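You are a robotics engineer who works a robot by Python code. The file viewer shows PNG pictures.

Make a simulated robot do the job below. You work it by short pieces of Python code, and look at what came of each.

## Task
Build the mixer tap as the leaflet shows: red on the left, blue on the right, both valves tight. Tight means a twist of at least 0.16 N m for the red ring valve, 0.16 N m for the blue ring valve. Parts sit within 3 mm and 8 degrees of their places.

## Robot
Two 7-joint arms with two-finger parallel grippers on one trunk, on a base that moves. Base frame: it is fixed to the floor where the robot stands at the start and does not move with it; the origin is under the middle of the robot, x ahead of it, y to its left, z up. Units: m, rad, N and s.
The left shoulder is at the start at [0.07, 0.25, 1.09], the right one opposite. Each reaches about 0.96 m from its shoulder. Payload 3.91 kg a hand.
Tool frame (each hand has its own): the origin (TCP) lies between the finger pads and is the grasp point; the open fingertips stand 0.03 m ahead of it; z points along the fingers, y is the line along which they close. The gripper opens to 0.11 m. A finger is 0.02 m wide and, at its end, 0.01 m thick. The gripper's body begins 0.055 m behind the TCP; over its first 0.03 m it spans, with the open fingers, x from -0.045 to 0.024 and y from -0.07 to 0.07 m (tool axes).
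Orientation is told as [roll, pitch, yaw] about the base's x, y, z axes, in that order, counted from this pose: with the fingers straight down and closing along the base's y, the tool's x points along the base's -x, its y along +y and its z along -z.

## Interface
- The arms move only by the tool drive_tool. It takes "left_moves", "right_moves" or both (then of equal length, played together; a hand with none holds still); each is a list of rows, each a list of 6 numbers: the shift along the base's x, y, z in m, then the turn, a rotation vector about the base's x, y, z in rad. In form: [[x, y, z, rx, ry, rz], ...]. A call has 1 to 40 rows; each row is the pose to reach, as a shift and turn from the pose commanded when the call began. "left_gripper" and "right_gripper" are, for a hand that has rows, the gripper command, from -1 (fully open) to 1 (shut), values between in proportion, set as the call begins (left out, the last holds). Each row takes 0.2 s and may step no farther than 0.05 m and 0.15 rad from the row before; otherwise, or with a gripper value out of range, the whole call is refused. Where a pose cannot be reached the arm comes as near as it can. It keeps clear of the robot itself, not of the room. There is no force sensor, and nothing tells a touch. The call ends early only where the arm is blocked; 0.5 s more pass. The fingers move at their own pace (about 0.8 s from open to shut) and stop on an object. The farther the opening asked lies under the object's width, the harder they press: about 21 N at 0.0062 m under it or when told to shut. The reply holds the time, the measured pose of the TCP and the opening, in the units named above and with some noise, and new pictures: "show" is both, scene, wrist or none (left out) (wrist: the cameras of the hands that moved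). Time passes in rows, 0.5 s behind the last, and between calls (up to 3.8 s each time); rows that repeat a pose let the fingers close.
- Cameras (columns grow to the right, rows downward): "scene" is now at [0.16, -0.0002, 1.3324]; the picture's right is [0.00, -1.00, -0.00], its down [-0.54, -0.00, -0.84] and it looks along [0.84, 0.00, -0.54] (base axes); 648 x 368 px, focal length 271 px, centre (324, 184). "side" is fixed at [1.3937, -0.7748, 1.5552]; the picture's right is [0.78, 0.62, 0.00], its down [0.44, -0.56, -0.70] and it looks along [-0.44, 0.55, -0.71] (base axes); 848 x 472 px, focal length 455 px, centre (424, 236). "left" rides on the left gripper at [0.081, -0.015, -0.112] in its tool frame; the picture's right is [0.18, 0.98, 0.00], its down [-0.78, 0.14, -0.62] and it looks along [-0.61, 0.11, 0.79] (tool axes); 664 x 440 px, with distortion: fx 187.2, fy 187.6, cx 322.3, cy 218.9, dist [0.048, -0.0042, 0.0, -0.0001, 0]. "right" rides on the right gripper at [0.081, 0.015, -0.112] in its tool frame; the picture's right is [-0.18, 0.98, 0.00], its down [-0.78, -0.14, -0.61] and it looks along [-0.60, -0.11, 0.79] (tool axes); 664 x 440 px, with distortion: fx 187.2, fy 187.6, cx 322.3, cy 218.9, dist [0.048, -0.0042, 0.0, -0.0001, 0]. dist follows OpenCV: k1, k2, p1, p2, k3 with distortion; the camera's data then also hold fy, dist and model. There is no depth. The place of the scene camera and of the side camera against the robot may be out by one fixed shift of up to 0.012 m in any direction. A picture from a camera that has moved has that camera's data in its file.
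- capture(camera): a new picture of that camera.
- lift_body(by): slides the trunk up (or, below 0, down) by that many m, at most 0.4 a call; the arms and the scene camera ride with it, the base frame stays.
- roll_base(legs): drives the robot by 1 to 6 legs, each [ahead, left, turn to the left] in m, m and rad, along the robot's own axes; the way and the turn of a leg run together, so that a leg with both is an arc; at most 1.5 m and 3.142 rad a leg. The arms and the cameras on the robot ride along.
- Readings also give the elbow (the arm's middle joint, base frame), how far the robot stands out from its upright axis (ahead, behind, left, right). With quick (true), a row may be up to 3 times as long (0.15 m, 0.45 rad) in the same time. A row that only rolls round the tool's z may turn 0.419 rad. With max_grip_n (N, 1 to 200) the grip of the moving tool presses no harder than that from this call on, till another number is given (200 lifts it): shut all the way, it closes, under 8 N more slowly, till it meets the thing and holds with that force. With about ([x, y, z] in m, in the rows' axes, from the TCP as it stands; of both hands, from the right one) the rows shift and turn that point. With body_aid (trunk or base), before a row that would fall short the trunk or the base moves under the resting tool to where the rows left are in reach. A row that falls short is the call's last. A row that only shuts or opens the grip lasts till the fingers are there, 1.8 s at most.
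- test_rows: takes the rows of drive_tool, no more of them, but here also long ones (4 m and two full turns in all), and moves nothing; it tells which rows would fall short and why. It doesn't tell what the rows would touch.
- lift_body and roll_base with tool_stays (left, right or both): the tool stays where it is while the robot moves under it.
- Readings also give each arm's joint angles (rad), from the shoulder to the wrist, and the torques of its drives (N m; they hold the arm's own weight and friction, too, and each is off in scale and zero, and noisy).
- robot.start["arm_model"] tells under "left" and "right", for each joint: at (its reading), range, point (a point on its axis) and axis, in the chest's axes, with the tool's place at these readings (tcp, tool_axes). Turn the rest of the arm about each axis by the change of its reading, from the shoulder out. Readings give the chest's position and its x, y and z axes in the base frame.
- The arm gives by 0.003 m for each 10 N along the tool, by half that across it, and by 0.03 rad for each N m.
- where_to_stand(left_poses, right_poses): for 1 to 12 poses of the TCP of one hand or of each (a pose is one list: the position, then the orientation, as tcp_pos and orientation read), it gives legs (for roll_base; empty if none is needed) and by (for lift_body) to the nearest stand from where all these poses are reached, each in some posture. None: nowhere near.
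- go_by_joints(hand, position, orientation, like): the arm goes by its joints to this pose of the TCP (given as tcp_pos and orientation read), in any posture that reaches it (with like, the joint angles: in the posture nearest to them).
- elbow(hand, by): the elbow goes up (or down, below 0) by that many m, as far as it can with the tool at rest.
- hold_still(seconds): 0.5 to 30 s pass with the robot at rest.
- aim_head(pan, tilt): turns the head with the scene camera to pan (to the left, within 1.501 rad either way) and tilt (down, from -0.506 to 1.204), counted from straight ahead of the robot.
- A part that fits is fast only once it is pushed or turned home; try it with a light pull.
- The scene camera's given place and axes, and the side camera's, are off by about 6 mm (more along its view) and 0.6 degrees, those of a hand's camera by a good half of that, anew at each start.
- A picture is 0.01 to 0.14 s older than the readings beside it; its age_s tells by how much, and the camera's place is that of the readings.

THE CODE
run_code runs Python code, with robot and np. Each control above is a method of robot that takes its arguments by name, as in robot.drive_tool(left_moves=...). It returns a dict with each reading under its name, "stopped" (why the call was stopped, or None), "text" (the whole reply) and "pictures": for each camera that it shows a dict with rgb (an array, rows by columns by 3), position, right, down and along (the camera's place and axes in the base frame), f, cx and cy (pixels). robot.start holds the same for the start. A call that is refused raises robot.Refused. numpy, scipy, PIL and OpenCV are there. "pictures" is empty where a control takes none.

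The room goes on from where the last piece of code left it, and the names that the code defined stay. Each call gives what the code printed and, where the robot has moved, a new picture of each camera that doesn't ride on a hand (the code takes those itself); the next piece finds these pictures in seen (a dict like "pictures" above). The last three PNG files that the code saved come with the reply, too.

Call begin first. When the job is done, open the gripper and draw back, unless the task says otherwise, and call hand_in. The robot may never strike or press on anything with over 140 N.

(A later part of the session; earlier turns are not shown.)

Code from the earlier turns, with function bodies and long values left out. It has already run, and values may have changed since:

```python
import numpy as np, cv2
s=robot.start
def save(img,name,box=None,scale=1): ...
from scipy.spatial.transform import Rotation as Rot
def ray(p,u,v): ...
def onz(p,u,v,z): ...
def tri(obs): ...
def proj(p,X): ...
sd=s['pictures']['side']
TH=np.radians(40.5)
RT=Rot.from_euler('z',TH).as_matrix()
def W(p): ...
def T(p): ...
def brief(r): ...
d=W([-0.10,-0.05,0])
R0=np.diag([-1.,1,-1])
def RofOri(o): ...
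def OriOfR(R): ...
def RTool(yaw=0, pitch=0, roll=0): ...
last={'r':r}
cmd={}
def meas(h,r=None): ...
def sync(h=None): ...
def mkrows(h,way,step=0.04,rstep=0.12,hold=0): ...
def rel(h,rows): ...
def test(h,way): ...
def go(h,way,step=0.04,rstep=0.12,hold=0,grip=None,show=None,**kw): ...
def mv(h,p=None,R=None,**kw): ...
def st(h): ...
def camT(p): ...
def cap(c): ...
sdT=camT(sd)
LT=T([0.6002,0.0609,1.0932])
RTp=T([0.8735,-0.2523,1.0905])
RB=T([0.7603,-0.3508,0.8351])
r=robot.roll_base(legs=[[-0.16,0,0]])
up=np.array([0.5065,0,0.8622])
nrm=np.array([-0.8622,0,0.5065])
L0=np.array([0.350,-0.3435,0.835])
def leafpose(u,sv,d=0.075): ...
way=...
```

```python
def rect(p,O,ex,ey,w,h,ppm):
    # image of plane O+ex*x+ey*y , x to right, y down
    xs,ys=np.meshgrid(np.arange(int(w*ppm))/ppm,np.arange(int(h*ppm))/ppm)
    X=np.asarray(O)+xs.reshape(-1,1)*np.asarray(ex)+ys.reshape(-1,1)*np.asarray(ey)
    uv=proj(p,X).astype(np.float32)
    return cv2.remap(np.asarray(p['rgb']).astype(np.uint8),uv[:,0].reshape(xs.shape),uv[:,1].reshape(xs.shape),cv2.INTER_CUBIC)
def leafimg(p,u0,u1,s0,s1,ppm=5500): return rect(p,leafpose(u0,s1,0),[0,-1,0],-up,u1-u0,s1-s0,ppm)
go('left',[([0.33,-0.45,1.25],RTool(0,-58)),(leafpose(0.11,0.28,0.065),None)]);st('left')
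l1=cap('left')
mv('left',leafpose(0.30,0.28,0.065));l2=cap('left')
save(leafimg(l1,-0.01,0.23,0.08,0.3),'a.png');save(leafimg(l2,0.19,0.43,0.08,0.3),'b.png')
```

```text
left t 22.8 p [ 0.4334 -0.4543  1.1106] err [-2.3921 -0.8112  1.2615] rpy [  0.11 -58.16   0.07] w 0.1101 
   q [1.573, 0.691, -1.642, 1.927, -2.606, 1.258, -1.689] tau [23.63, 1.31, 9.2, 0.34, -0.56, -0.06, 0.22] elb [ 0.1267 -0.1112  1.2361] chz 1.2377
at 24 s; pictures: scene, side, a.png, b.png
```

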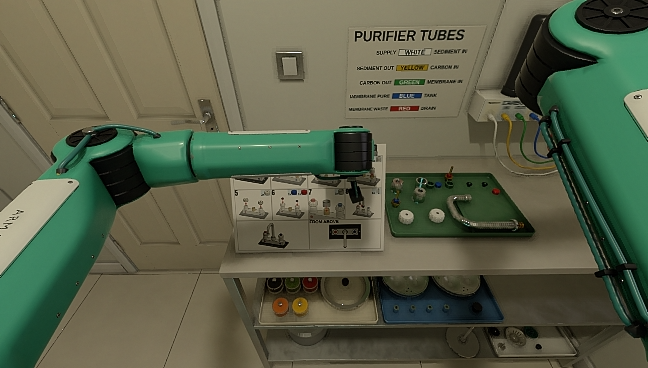

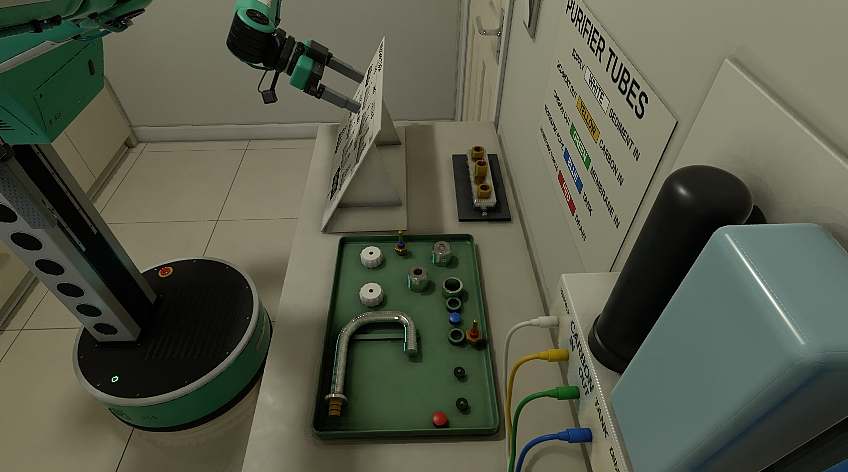

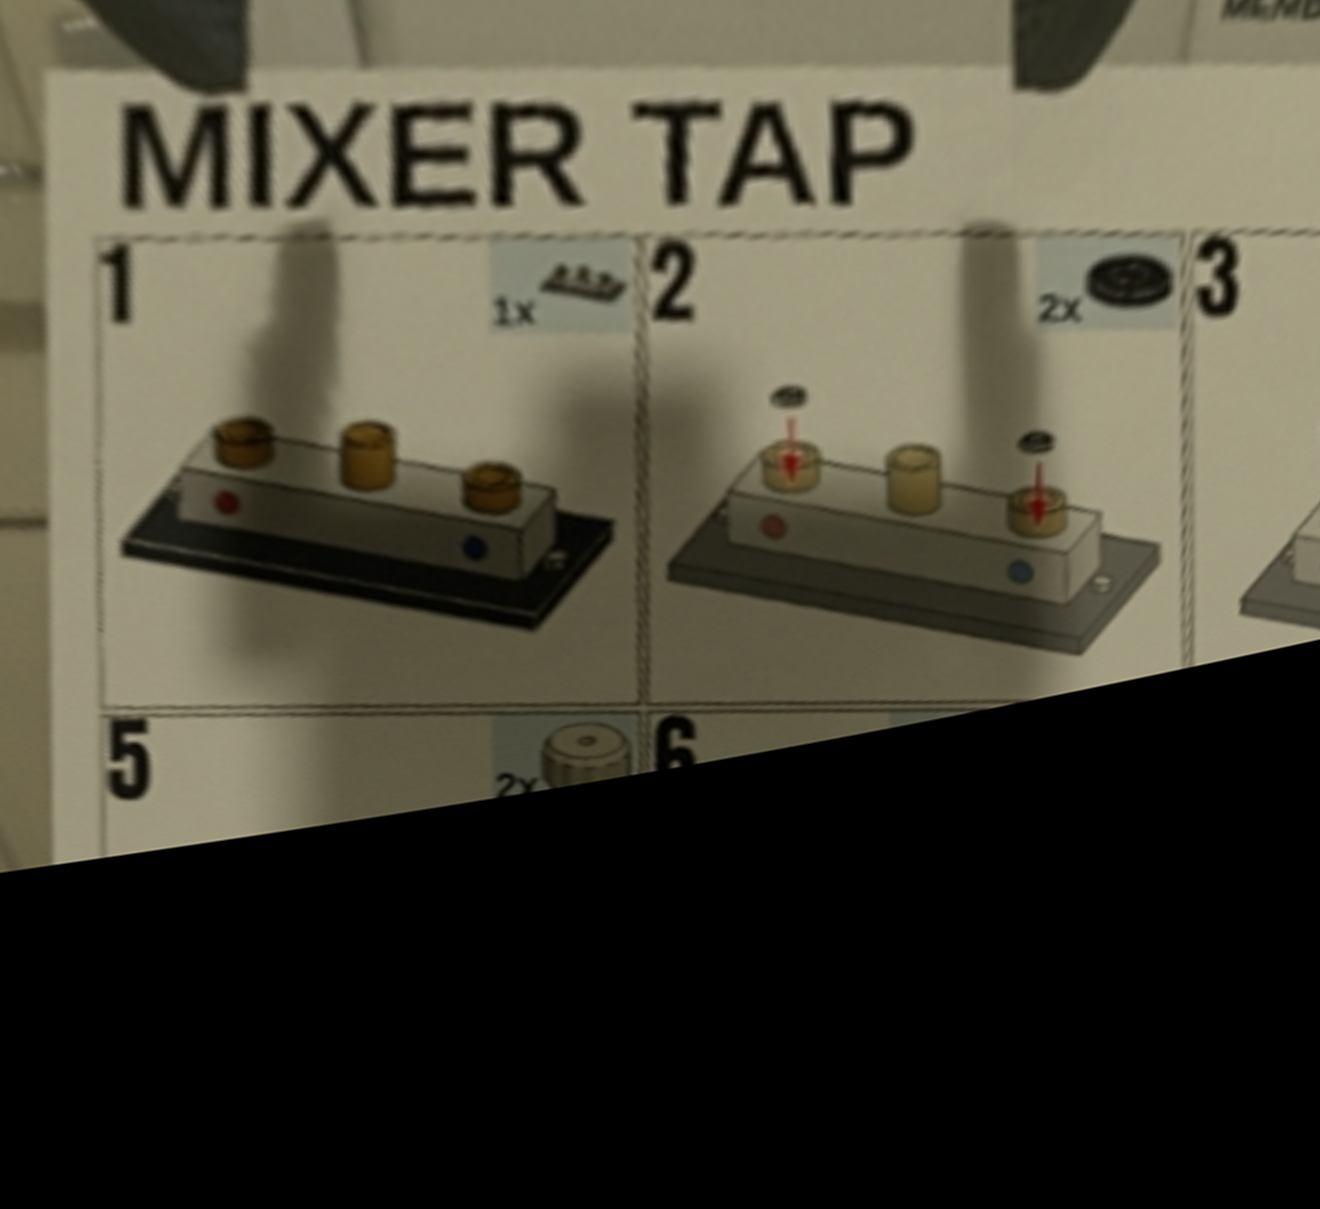

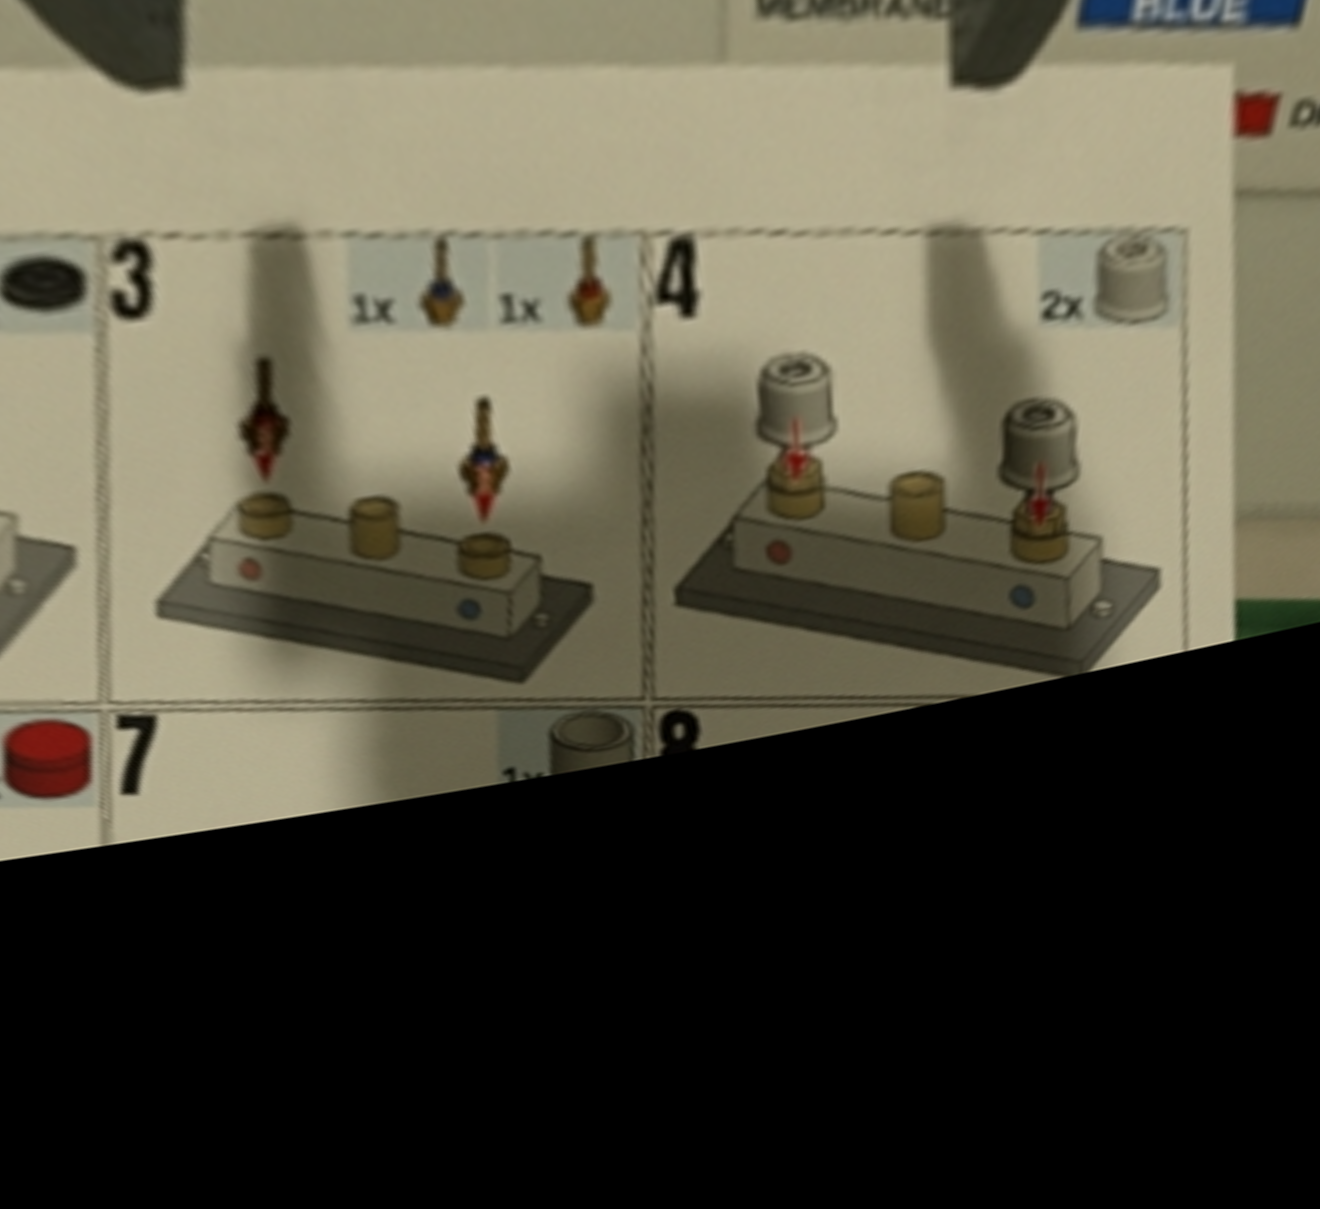

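```python
mv('left',leafpose(0.30,0.19,0.068));l3=cap('left')
mv('left',leafpose(0.11,0.19,0.068));l4=cap('left')
mv('left',leafpose(0.21,0.12,0.075));l5=cap('left');st('left')
save(leafimg(l4,-0.01,0.23,0.06,0.2),'a.png');save(leafimg(l3,0.19,0.43,0.06,0.2),'b.png');save(leafimg(l5,0.02,0.40,-0.02,0.11,4000),'c.png')
```

```text
left t 28.6 p [ 0.3446 -0.5549  0.977 ] err [-1.494  -1.3529  0.5485] rpy [  0.46 -58.16   0.01] w 0.1101 
   q [1.426, 0.443, -1.866, 1.99, -2.871, 1.466, -1.323] tau [22.91, 1.59, 8.49, 1.9, -0.58, 0.14, 0.18] elb [ 0.1726 -0.1982  1.181 ] chz 1.2405
at 29 s; pictures: scene, side, a.png, b.png, c.png
```

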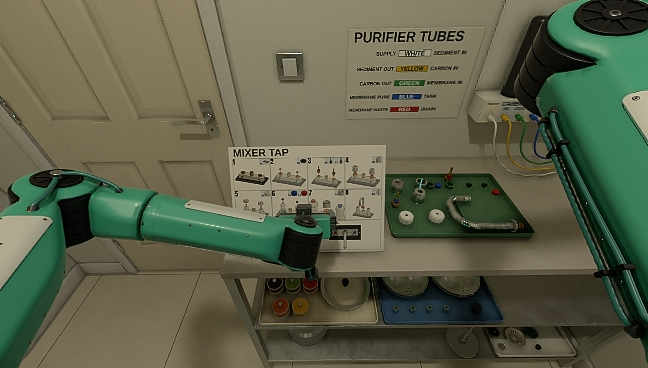

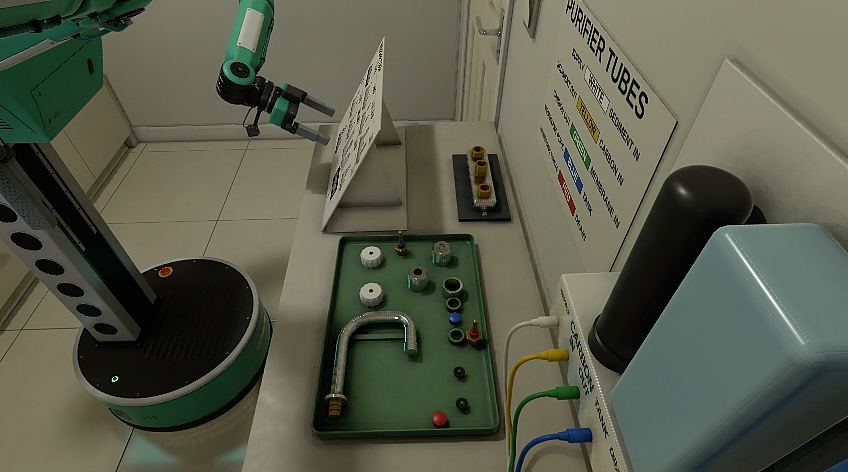

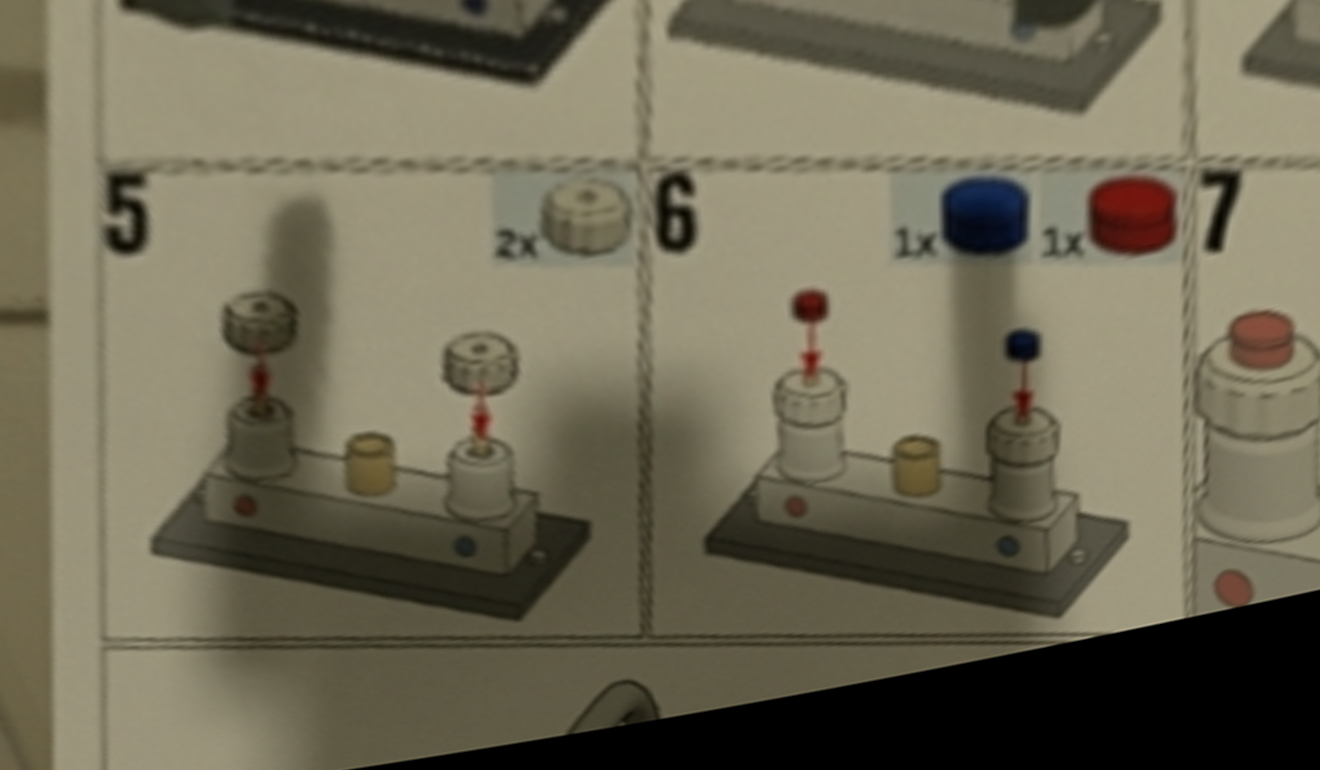

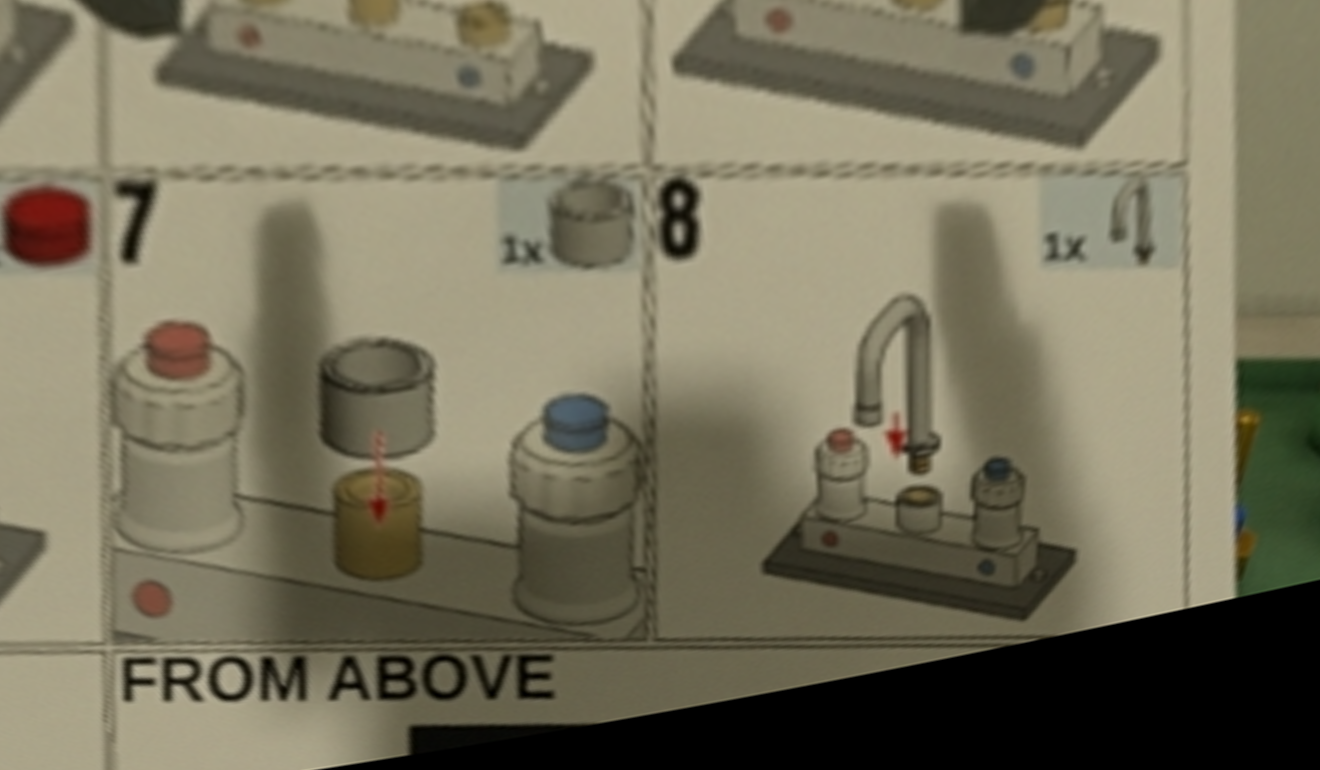

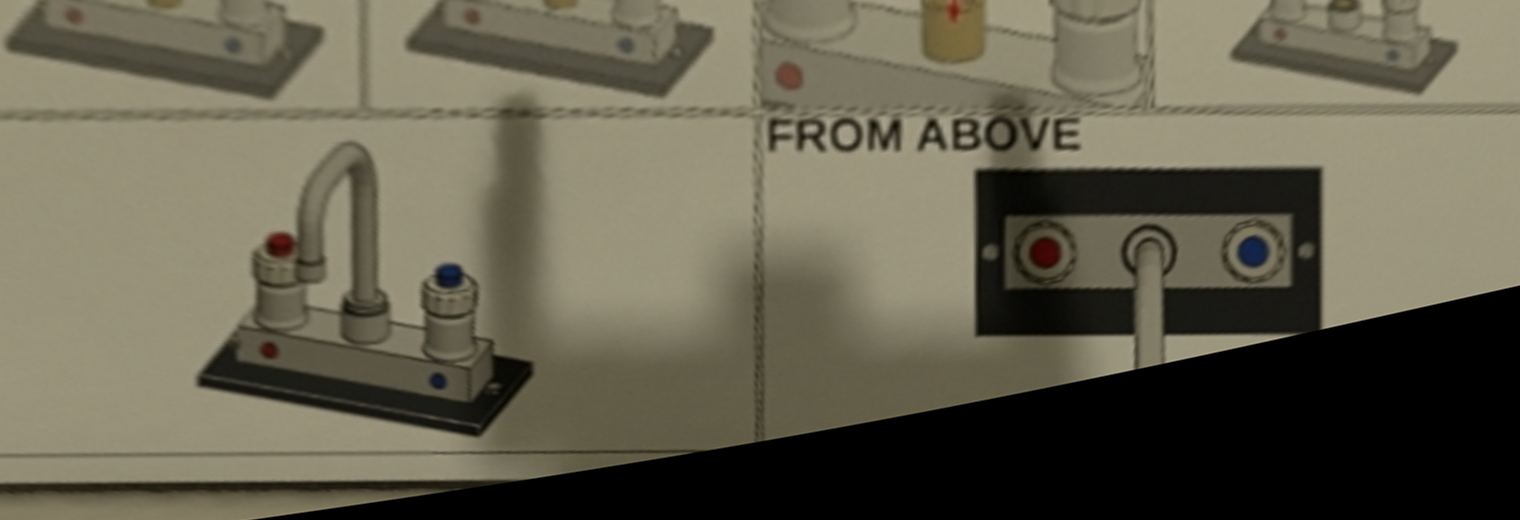

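```python
go('left',[([0.25,-0.5,1.1],None),([0.2,-0.38,1.27],RTool(0,0))]);st('left')
AM=s['arm_model']
def fkc(h,q):
    m=AM[h];P=[np.array(x) for x in m['point']];A=[np.array(x)/np.linalg.norm(x) for x in m['axis']]
    R=np.eye(3);t=np.zeros(3);pts=[];axs=[]
    for i in range(7):
        pts.append(R@P[i]+t);axs.append(R@A[i])
        Ri=Rot.from_rotvec(A[i]*(q[i]-m['at'][i])).as_matrix()
        t=t+R@(P[i]-Ri@P[i]);R=R@Ri
    return R@np.array(m['tcp'])+t,R@np.array(m['tool_axes']).T,np.array(pts),np.array(axs)
def chest(r=None):
    r=r or last['r'];return T(r['chest position']),RT.T@np.array(r['chest axes']).T
def fk(h,q,ch=None):
    c,Rc=ch or chest();p,R,pts,axs=fkc(h,q)
    return c+Rc@p,Rc@R,c+pts@Rc.T,axs@Rc.T
for h in('left','right'):
    p,R,pts,_=fk(h,last['r'][h+'_joint angles']);print(h,p,meas(h)[0],pts[3]);print(np.degrees(OriOfR(R)))
from scipy.optimize import least_squares
def ik(h,p,R,q0,ch=None,elb=None):
    lo,hi=np.array(AM[h]['range']).T
    def f(q):
        a,b,pts,_=fk(h,q,ch)
        e=[(a-p)*100,Rot.from_matrix(b@R.T).as_rotvec()*20,(q-q0)*0.02]
        if elb is not None:e.append((pts[3]-elb)*0.5)
        return np.concatenate(e)
    o=least_squares(f,np.clip(q0,lo+1e-3,hi-1e-3),bounds=(lo,hi));a,b,pts,_=fk(h,o.x,ch)
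    return o.x,np.linalg.norm(a-p),pts
sc2=cap('scene');save(sc2['rgb'],'a.png',(370,0,600,250),5)
```

```text
left t 32.6 p [ 0.1978 -0.3806  1.271 ] err [-2.2237 -0.6459  1.    ] rpy [-0.   -0.11  0.01] w 0.1101 
   q [1.965, 0.881, -1.41, 2.014, -1.133, 1.866, -1.918] tau [16.94, -2.41, 7.27, -4.04, 0.27, -0.03, 0.1] elb [ 0.055  -0.0523  1.3465] chz 1.2395
left [ 0.1926 -0.3809  1.2731] [ 0.1978 -0.3806  1.271 ] [ 0.0553 -0.0566  1.3464]
[-0.0213 -0.3092  0.0395]
right [ 0.208  -1.2329  1.2819] [ 0.2142 -1.2323  1.2812] [ 0.1793 -0.8752  1.38  ]
[ 0.0469 -0.208  -0.1754]
at 33 s; pictures: scene, side, a.png
```

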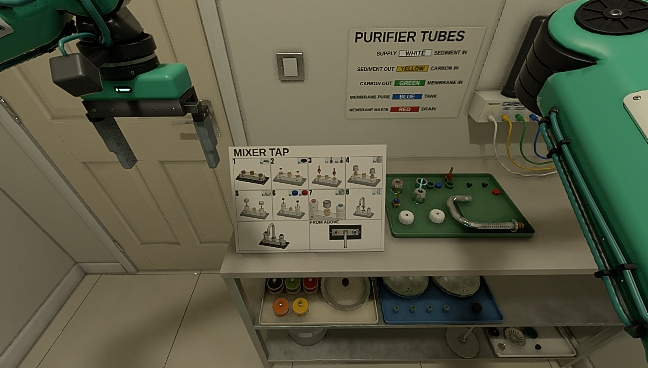

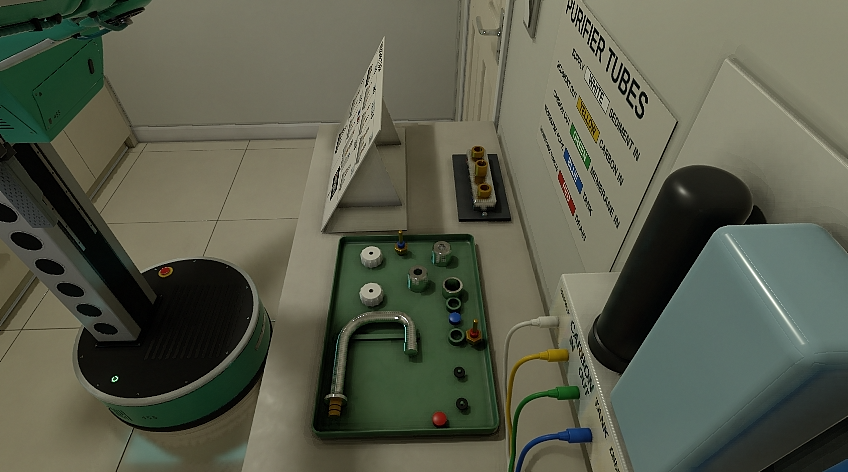

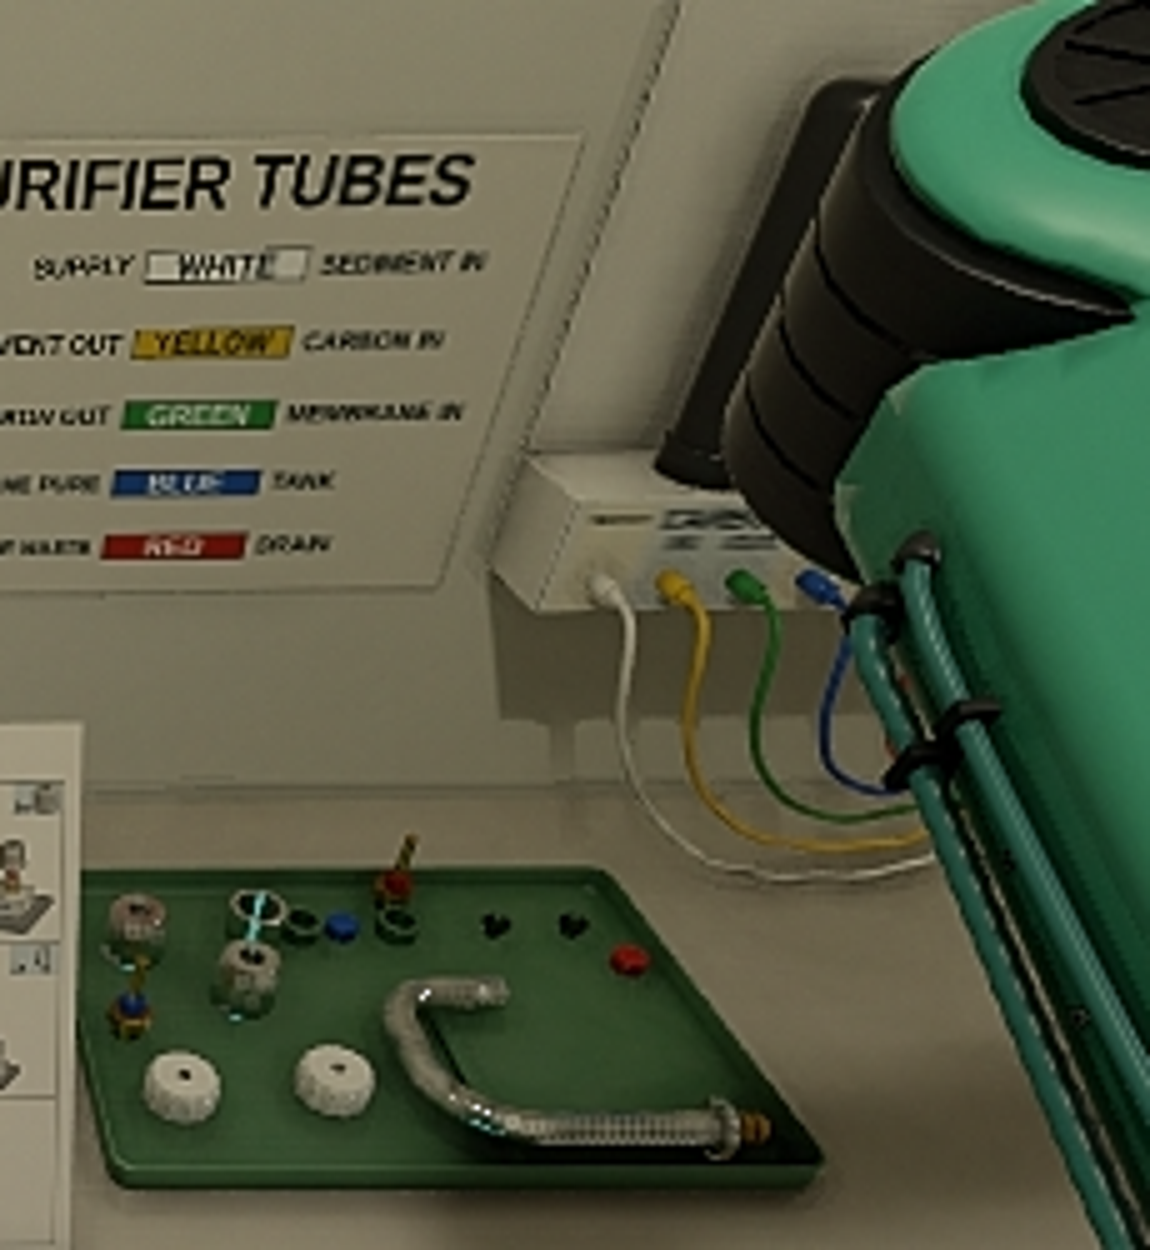

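```python
def P2(x,y): return (sc2,370+x/5,y/5)
for k,a,b in [('manifold TFL',(577,500),(561,275)),('white plug',(612,595),(535,322)),('yellow plug',(682,592),(543,355)),('washer1',(497,922),(459.3,372)),('washer2',(573,922),(462,404)),('redcap',(630,957),(439.3,418.5)),('redvalve tip',(412,838),(475.5,320)),('bluevalve tip',(143,958),(400.5,231)),('handle1',(184,1073),(371,253)),('handle2',(338,1067),(371,290.7)),('shroud1',(141,910),(441.8,247)),('shroud2',(254,957),(417.8,272)),('sleeve',(258,908),(452.5,285)),('bluecap',(342,924),(455,317.5)),('spout foot',(765,1130),(334.7,416)),('spout tip',(505,990),(410.7,352))]:
    print(k,*tri([P2(*a),(sdT,*b)]))
def chestat(a,l,hd,z):
    return np.array([a,l,z]),Rot.from_euler('z',np.radians(hd)).as_matrix()
ch=chestat(-0.03,-0.60,20,1.26)
for nm,p,yaw in [('red',[0.73,-0.52,0.88],0),('blue',[0.73,-0.67,0.88],0),('washer',[0.63,-1.16,0.85],0),('spout',[0.42,-1.1,0.85],0),('handle',[0.45,-0.82,0.85],0),('high',[0.73,-0.6,1.15],0)]:
    q,e,pts=ik('right',np.array(p),RTool(yaw),np.array([1.8,0.5,-1.0,1.2,-1,1.6,0]),ch,elb=np.array([0.4,-0.95,1.5]))
    print(nm,q.round(2),round(e,4),pts[3],pts[5])
```

```text
manifold TFL [ 0.7429 -1.1308  1.1074] [0.0022933193782684923, 0.0022933193782684303]
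white plug [ 0.7135 -1.1623  1.0529] [0.0007047226020337902, 0.000704722602034161]
yellow plug [ 0.7142 -1.2098  1.0536] [0.0005917598225159658, 0.0005917598225159303]
washer1 [ 0.6277 -1.121   0.8438] [0.003538998407338027, 0.0035389984073379197]
washer2 [ 0.6275 -1.1759  0.8431] [0.00287221136169275, 0.0028722113616927174]
redcap [ 0.5895 -1.1981  0.8433] [0.0028339314261892723, 0.002833931426189358]
redvalve tip [ 0.6582 -1.0546  0.8972] [0.004450594519003381, 0.0044505945190031]
bluevalve tip [ 0.5297 -0.8364  0.8998] [0.004997107743736139, 0.004997107743736019]
handle1 [ 0.4677 -0.8562  0.8589] [0.004024283295321322, 0.004024283295321484]
handle2 [ 0.4723 -0.9532  0.8582] [0.003408251682634172, 0.0034082516826341408]
shroud1 [ 0.6131 -0.8577  0.8706] [0.005748873514357765, 0.00574887351435802]
shroud2 [ 0.5623 -0.9222  0.8711] [0.004927322286914993, 0.004927322286914977]
sleeve [ 0.6289 -0.9466  0.858 ] [0.0048970624807999795, 0.004897062480800029]
bluecap [ 0.6292 -1.0106  0.8421] [0.0045511795368377295, 0.004551179536837701]
spout foot [ 0.4252 -1.1929  0.853 ] [0.004173406401742296, 0.0041734064017423245]
spout tip [ 0.5454 -1.0874  0.8555] [0.004483319794344653, 0.004483319794344575]
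red [ 1.62  0.21 -2.41  0.94 -0.96  0.98 -2.29] 0.0 [ 0.5118 -0.7454  1.2672] [ 0.73 -0.52  1.07]
blue [ 1.75  0.47 -2.57  1.2  -0.95  0.84 -2.39] 0.0 [ 0.5126 -0.8508  1.3095] [ 0.73 -0.67  1.07]
washer [ 0.52  1.43 -0.98  1.23 -1.57  1.11 -3.  ] 0.0032 [ 0.2948 -1.1665  1.2041] [ 0.627  -1.1524  1.0404]
spout [-0.68  2.13 -0.71  1.93 -0.95  0.11 -3.  ] 0.0 [ 0.3644 -1.0914  1.4063] [ 0.42 -1.1   1.04]
handle [ 1.79  1.16 -2.57  2.16 -2.    0.88 -1.69] 0.0 [ 0.3987 -1.096   1.282 ] [ 0.45 -0.82  1.04]
high [ 2.09  0.45 -2.36  1.22 -0.92  1.29 -2.31] 0.0 [ 0.4766 -0.8544  1.4316] [ 0.73 -0.6   1.34]
at 33 s; pictures: none, as the robot has not moved
```

```python
def ikm(h,p,R,q0,ch=None,w=1.0):
    lo,hi=np.array(AM[h]['range']).T;mid=(lo+hi)/2;hw=(hi-lo)/2
    def f(q):
        a,b,pts,_=fk(h,q,ch)
        return np.concatenate([(a-p)*100,Rot.from_matrix(b@R.T).as_rotvec()*20,w*0.1*((q-mid)/hw)**3])
    o=least_squares(f,np.clip(q0,lo+1e-3,hi-1e-3),bounds=(lo,hi));a,b,pts,_=fk(h,o.x,ch)
    return o.x,np.linalg.norm(a-p),pts
ch=chestat(-0.04,-0.62,18,1.30)
for q0 in ([1.5,0.6,-1.8,1.2,1.9,-1.2,0.5],[1.5,0.3,1.8,1.2,1.2,1.2,1.6]):
  for nm,p,yaw in [('red',[0.73,-0.52,0.88],0),('blue',[0.73,-0.67,0.88],0),('washer',[0.63,-1.16,0.85],0),('spout',[0.42,-1.1,0.85],0),('handle',[0.45,-0.82,0.85],0),('high',[0.73,-0.6,1.15],0),('home',[0.5,-0.95,1.2],0)]:
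    q,e,pts=ikm('right',np.array(p),RTool(yaw),np.array(q0),ch)
    print(nm,q.round(2),round(e,4),pts[3],pts[5])
```

```text
red [ 1.19  0.16 -1.4   0.65  1.26 -1.34  0.8 ] 0.0 [ 0.4672 -0.7656  1.1593] [ 0.73 -0.52  1.07]
blue [ 1.16  0.54 -1.44  1.02  1.31 -1.33  0.81] 0.0 [ 0.4681 -0.9145  1.1645] [ 0.73 -0.67  1.07]
washer [ 0.56  1.27 -0.94  1.12  1.49 -1.14  0.09] 0.0 [ 0.2934 -1.1712  1.1946] [ 0.63 -1.16  1.04]
spout [ 0.14  1.7  -1.07  1.87  1.38 -0.66  0.63] 0.0 [ 0.2272 -1.2152  1.3348] [ 0.42 -1.1   1.04]
handle [ 0.69  1.16 -1.3   2.04  1.01 -1.25  1.24] 0.0 [ 0.3214 -1.1431  1.1682] [ 0.45 -0.82  1.04]
high [ 1.68  0.49 -1.69  1.11  1.69 -1.56  0.94] 0.0 [ 0.4949 -0.8864  1.3409] [ 0.73 -0.6   1.34]
home [ 1.38  1.55 -1.12  2.08  1.7  -1.8   0.86] 0.0 [ 0.2489 -1.2087  1.3043] [ 0.5  -0.95  1.39]
red [ 1.52 -0.4   2.36  0.84  1.15  0.94  3.  ] 0.0133 [ 0.4096 -0.5859  1.2689] [ 0.7203 -0.5562  1.0691]
blue [ 1.44 -0.39  2.04  1.02  1.39  1.07  2.84] 0.0 [ 0.4119 -0.5932  1.2439] [ 0.73 -0.67  1.07]
washer [1.22 0.27 1.89 1.12 1.79 1.24 1.97] 0.0 [ 0.4763 -0.847   1.1654] [ 0.63 -1.16  1.04]
spout [1.32 0.09 2.12 1.87 1.99 1.16 1.34] 0.0 [ 0.4795 -0.7686  1.1947] [ 0.42 -1.1   1.04]
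handle [ 1.69 -0.37  2.57  2.04  2.    0.69  1.64] 0.0 [ 0.4156 -0.5932  1.331 ] [ 0.45 -0.82  1.04]
high [ 2.03 -0.4   2.45  1.13  0.89  1.22  3.  ] 0.0044 [ 0.3784 -0.5947  1.4546] [ 0.7302 -0.6109  1.3394]
home [ 2.34 -0.27  2.1   2.08  0.97  1.05  2.02] 0.0 [ 0.3446 -0.6627  1.5649] [ 0.5  -0.95  1.39]
at 33 s; pictures: none, as the robot has not moved
```

```python
ch=chestat(-0.03,-0.62,35,1.38)
q0=np.array([1.0,1.0,-1.4,1.5,1.5,-1.2,0.6])
for nm,p,yaw in [('red',[0.73,-0.52,0.88],0),('blue',[0.73,-0.67,0.88],0),('washer',[0.63,-1.176,0.86],0),('spout',[0.42,-1.1,0.85],0),('handle',[0.45,-0.82,0.85],0),('high',[0.73,-0.6,1.15],0),('home',[0.5,-0.98,1.12],0)]:
    q,e,pts=ikm('right',np.array(p),RTool(yaw),q0,ch)
    print(nm,q.round(2),round(e,4),pts[3],pts[5])
qh=q
r=robot.lift_body(by=0.14);last['r']=r;sync()
p,R,pts,_=fk('right',qh);print(p,np.degrees(OriOfR(R)),pts[3])
r=robot.go_by_joints(hand='right',position=list(W(p)),orientation=list(OriOfR(RT@R)),like=list(map(float,qh)));last['r']=r;sync();brief(r)
```

```text
red [ 0.98  0.61 -1.31  0.99  1.22 -1.24  0.99] 0.0 [ 0.5231 -0.7995  1.198 ] [ 0.73 -0.52  1.07]
blue [ 0.84  0.92 -1.24  1.22  1.25 -1.18  0.9 ] 0.0 [ 0.5044 -0.9255  1.2156] [ 0.73 -0.67  1.07]
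washer [-0.28  1.48 -0.75  1.03  2.18 -0.68 -0.2 ] 0.0 [ 0.3954 -1.1118  1.3296] [ 0.63  -1.176  1.05 ]
spout [-0.09  1.69 -1.42  1.74  0.91 -0.08  1.3 ] 0.0 [ 0.4006 -1.1108  1.4099] [ 0.42 -1.1   1.04]
handle [ 0.08  1.37 -1.03  2.02  0.82 -0.89  1.46] 0.0 [ 0.4044 -1.0947  1.2845] [ 0.45 -0.82  1.04]
high [ 1.52  1.   -1.61  1.48  1.55 -1.49  1.1 ] 0.0 [ 0.5446 -0.9196  1.3691] [ 0.73 -0.6   1.34]
home [ 0.83  2.14 -1.4   2.18  1.63 -0.97  0.67] 0.0 [ 0.2472 -1.1547  1.5172] [ 0.5  -0.98  1.31]
[-0.034  -1.2005  1.1185] [ -0.1362   0.1922 -35.1848] [-0.3397 -1.1976  1.5169]
t 44.3 stopped None
left T [ 0.1979 -0.3813  1.4101] ori [0.003, 0.0, 0.709] w 0.1101 elb [ 0.0547 -0.0553  1.4861] q [1.974, 0.878, -1.422, 2.005, -1.131, 1.862, -1.923]
right T [-0.0335 -1.2008  1.1177] ori [-0.001, 0.002, 0.096] w 0.1098 elb [-0.3385 -1.1963  1.5227] q [0.794, 2.15, -1.379, 2.189, 1.641, -0.951, 0.665]
robot T [-0.2668 -0.6001] 40.33622877720995 chest z 1.378
at 44 s; pictures: scene, side
```

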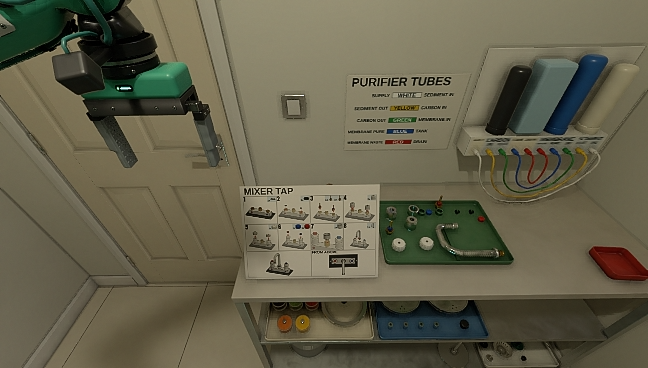

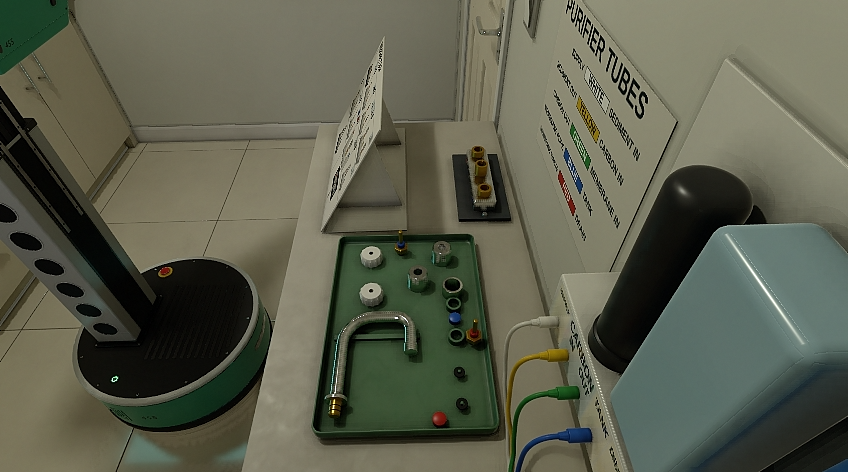

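```python
def standat(a,l,hd):
    x,y,h=last['r']['robot x, y, heading']
    d=W([a,l,0])-np.array([x,y,0]);ht=TH+np.radians(hd)
    dl=Rot.from_euler('z',-ht).apply(d)
    legs=[]
    if abs(ht-h)>0.01: legs.append([0,0,float(ht-h)])
    else: dl=Rot.from_euler('z',-h).apply(d)
    legs.append([float(dl[0]),float(dl[1]),0])
    r=robot.roll_base(legs=legs);last['r']=r;sync();brief(r);return r
r=standat(-0.045,-0.62,35)
r=robot.aim_head(pan=-0.75,tilt=0.8);last['r']=r
save(cap('right')['rgb'],'a.png',None,2)
```

```text
t 48.3 stopped None
left T [ 0.2117 -0.1771  1.4117] ori [0.001, 0.0, 1.317] w 0.1101 elb [-0.0939  0.0103  1.4859] q [1.974, 0.878, -1.422, 2.007, -1.129, 1.864, -1.923]
right T [ 0.4895 -0.9811  1.1182] ori [0.0, 0.004, 0.704] w 0.1098 elb [ 0.236  -1.1508  1.5235] q [0.794, 2.152, -1.379, 2.19, 1.642, -0.951, 0.663]
robot T [-0.0447 -0.6227] 75.05747116213784 chest z 1.3788
at 50 s; pictures: scene, side, a.png
```

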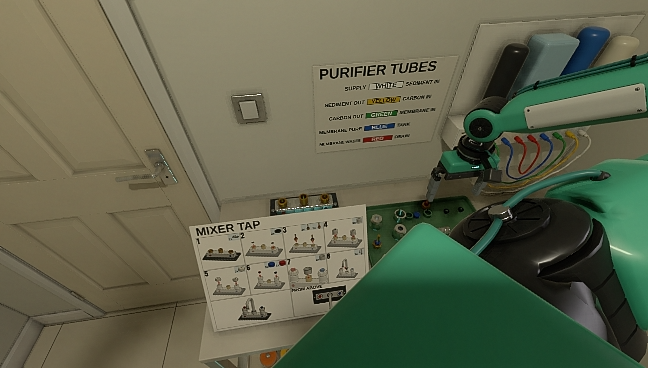

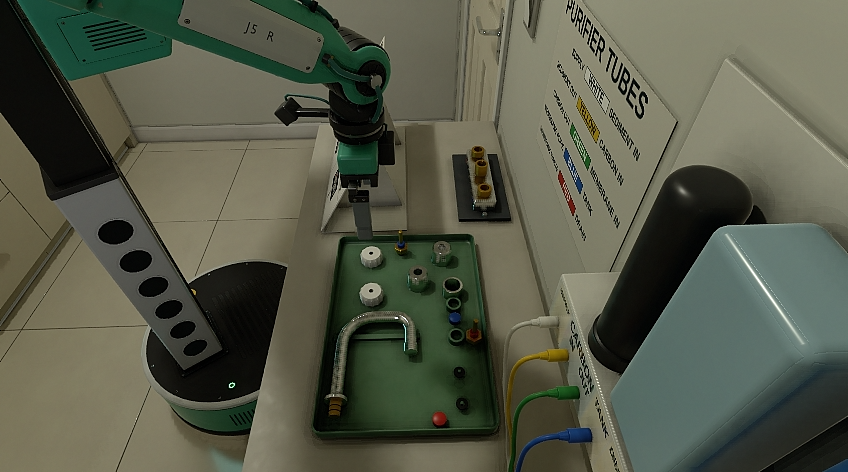

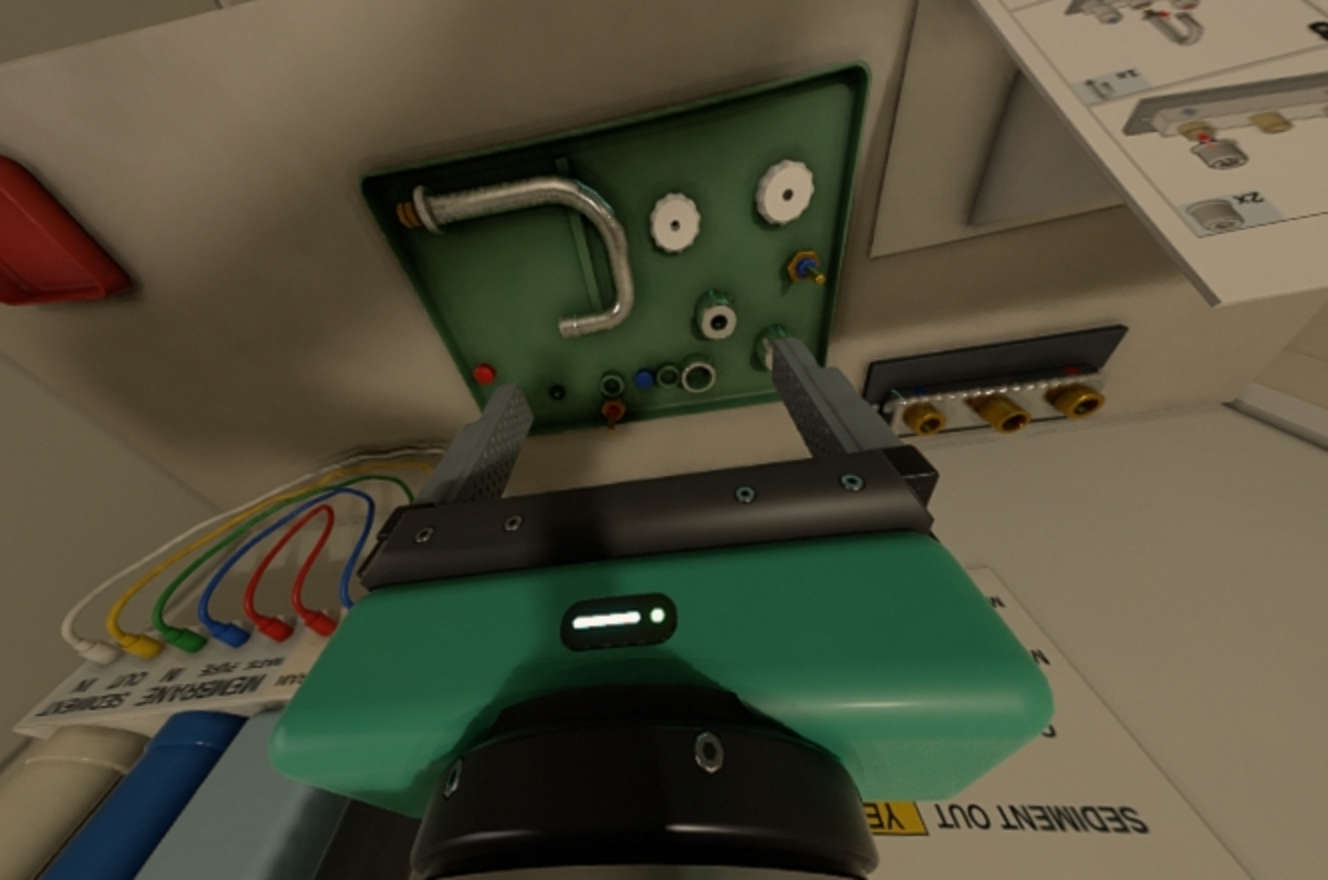

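```python
def Rcam(p): return np.c_[p['right'],p['down'],p['along']]
def ortho(M):
    U,_,V=np.linalg.svd(M);return U@V
mount={}
ms=[]
for i in range(4):
    r=mv('right',show='wrist');p=camT(r['pictures']['right']);tp,tR=meas('right')
    ms.append((tR.T@(p['position']-tp),tR.T@Rcam(p)));print(ms[-1][0],tp,p['position'])
mount['right']=(np.mean([m[0] for m in ms],0),ortho(np.mean([m[1] for m in ms],0)));print(mount['right'])
ps=[cap('right') for i in range(6)]
print(np.array([p['position'] for p in ps]),np.array([p['along'] for p in ps]))
print(np.std([p['rgb'].astype(float) for p in ps],0).mean())
print(robot.capture(camera='right')['text'])
```

```text
[ 0.0808  0.0134 -0.1127] [ 0.4887 -0.9811  1.1179] [ 0.4083 -0.9675  1.2308]
[ 0.0808  0.0134 -0.1127] [ 0.4887 -0.9811  1.1179] [ 0.4083 -0.9675  1.2308]
[ 0.0808  0.0134 -0.1127] [ 0.4887 -0.9811  1.1179] [ 0.4083 -0.9675  1.2308]
[ 0.0808  0.0134 -0.1127] [ 0.4887 -0.9811  1.1179] [ 0.4083 -0.9675  1.2308]
(array([ 0.0808,  0.0134, -0.1127]), array([[-0.1785, -0.7743, -0.6071],
       [ 0.9839, -0.1396, -0.1112],
       [ 0.0014, -0.6172,  0.7868]]))
[[ 0.4083 -0.9675  1.2308]
 [ 0.4083 -0.9675  1.2308]
 [ 0.4083 -0.9675  1.2308]
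 [ 0.4083 -0.9675  1.2308]
 [ 0.4083 -0.9675  1.2308]
 [ 0.4083 -0.9675  1.2308]] [[ 0.6044 -0.113  -0.7886]
 [ 0.6044 -0.113  -0.7886]
 [ 0.6044 -0.113  -0.7886]
 [ 0.6044 -0.113  -0.7886]
 [ 0.6044 -0.113  -0.7886]
 [ 0.6044 -0.113  -0.7886]]
3.5494536510556656
taken
at 51 s; pictures: scene, side
```

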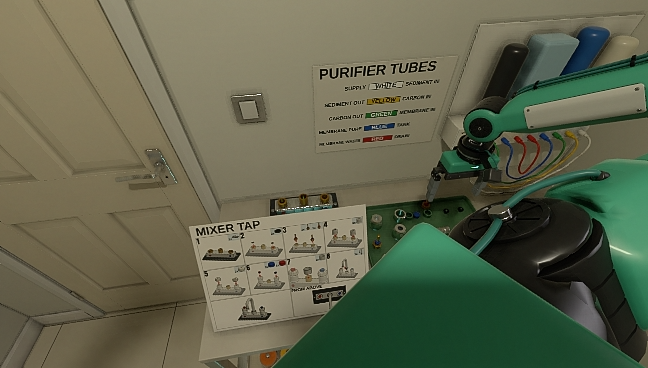

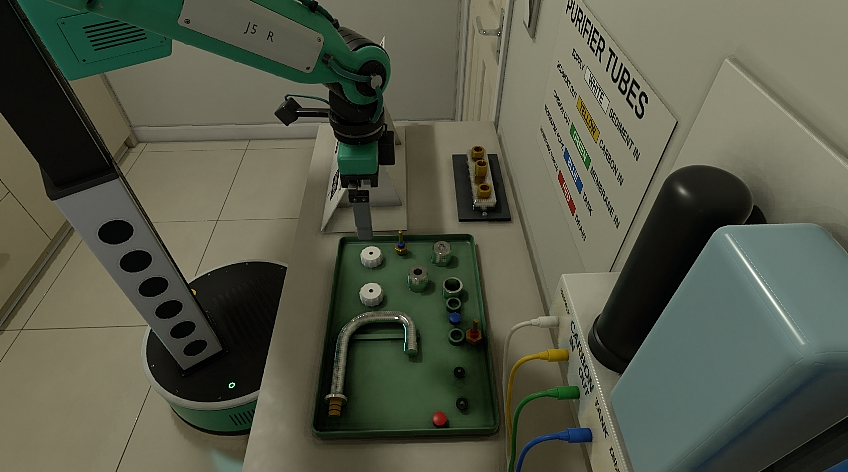

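```python
def shot(c='right',n=4):
    ps=[cap(c) for i in range(n)]
    p=ps[-1];p['rgb']=np.mean([q['rgb'].astype(np.float32) for q in ps],0)
    if c in cmd:
        p['tp'],p['tR']=meas(c);p['cp'],p['cR']=cmd[c]
    return p
V=[]
for pos,yaw,pit in [([0.53,-0.98,1.05],0,0),([0.56,-0.98,0.96],0,0),([0.56,-0.98,0.96],-45,0),([0.56,-1.0,0.96],-90,0),([0.56,-0.98,0.96],45,0),([0.53,-0.98,0.96],90,0),([0.50,-0.98,0.96],135,0),([0.50,-0.98,0.96],180,0),([0.53,-0.98,1.02],90,0),([0.6,-1.12,0.94],0,0)]:
    R=RTool(yaw,pit)
    # keep turns under 180 deg
    mv('right',pos,R,hold=1,rstep=0.14);V.append(shot());p=V[-1]
    print(p['tR'].T@(p['position']-p['tp']),p['cR'].T@(p['position']-p['cp']),np.degrees(Rot.from_matrix(p['cR'].T@Rcam(p)@mount['right'][1].T).as_rotvec()),last['r']['right_joint angles'],last['r']['chest position'][2])
save(np.clip(V[1]['rgb']*1.3,0,255),'a.png',(120,0,560,270),3);save(np.clip(V[-1]['rgb']*1.3,0,255),'b.png',(120,0,560,270),3);save(np.clip(V[7]['rgb']*1.3,0,255),'c.png',(120,0,560,270),3)
```

```text
[ 0.0794  0.0146 -0.1113] [ 0.08    0.0144 -0.1121] [-0.0279  0.1791  0.1049] [0.744, 1.962, -1.429, 2.033, 1.562, -0.874, 0.705] 1.3781
[ 0.0818  0.0151 -0.1115] [ 0.0818  0.0149 -0.1129] [-0.0114  0.2344  0.0627] [0.681, 1.761, -1.497, 1.838, 1.499, -0.756, 0.723] 1.3781
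[ 0.0792  0.0151 -0.1127] [ 0.0802  0.015  -0.1119] [ 0.0713 -0.0771 -0.0158] [0.764, 1.749, -1.578, 1.834, 1.473, -0.761, 1.518] 1.3827
[ 0.0818  0.0155 -0.1125] [ 0.0806  0.0152 -0.1122] [ 0.0701 -0.0315  0.1104] [0.74, 1.77, -1.58, 1.803, 1.531, -0.733, 2.229] 1.3827
[ 0.0802  0.0143 -0.1123] [ 0.0814  0.0137 -0.1124] [-0.1748  0.0516 -0.3466] [0.684, 1.754, -1.508, 1.834, 1.496, -0.745, -0.068] 1.3815
[ 0.0808  0.0138 -0.1115] [ 0.0825  0.0132 -0.1121] [-0.0366 -0.0543 -0.2218] [0.642, 1.801, -1.52, 1.916, 1.445, -0.696, -0.789] 1.3775
[ 0.0819  0.0151 -0.1127] [ 0.0818  0.0144 -0.1123] [-0.0454 -0.0737 -0.2098] [0.565, 1.838, -1.511, 1.995, 1.374, -0.634, -1.491] 1.3775
[ 0.0818  0.0129 -0.1114] [ 0.0838  0.0141 -0.1116] [-0.2309 -0.1549 -0.0274] [0.522, 1.841, -1.471, 1.995, 1.381, -0.632, -2.271] 1.3759
[ 0.081   0.0139 -0.1115] [ 0.0827  0.0133 -0.1127] [-0.0976 -0.0417 -0.0127] [0.658, 1.916, -1.429, 1.998, 1.536, -0.787, -0.846] 1.3792
[ 0.0796  0.0154 -0.112 ] [ 0.0805  0.0143 -0.1123] [-0.0804 -0.0663 -0.1831] [0.597, 1.74, -1.562, 1.445, 1.967, -0.661, 0.115] 1.3792
at 72 s; pictures: scene, side, a.png, b.png, c.png
```

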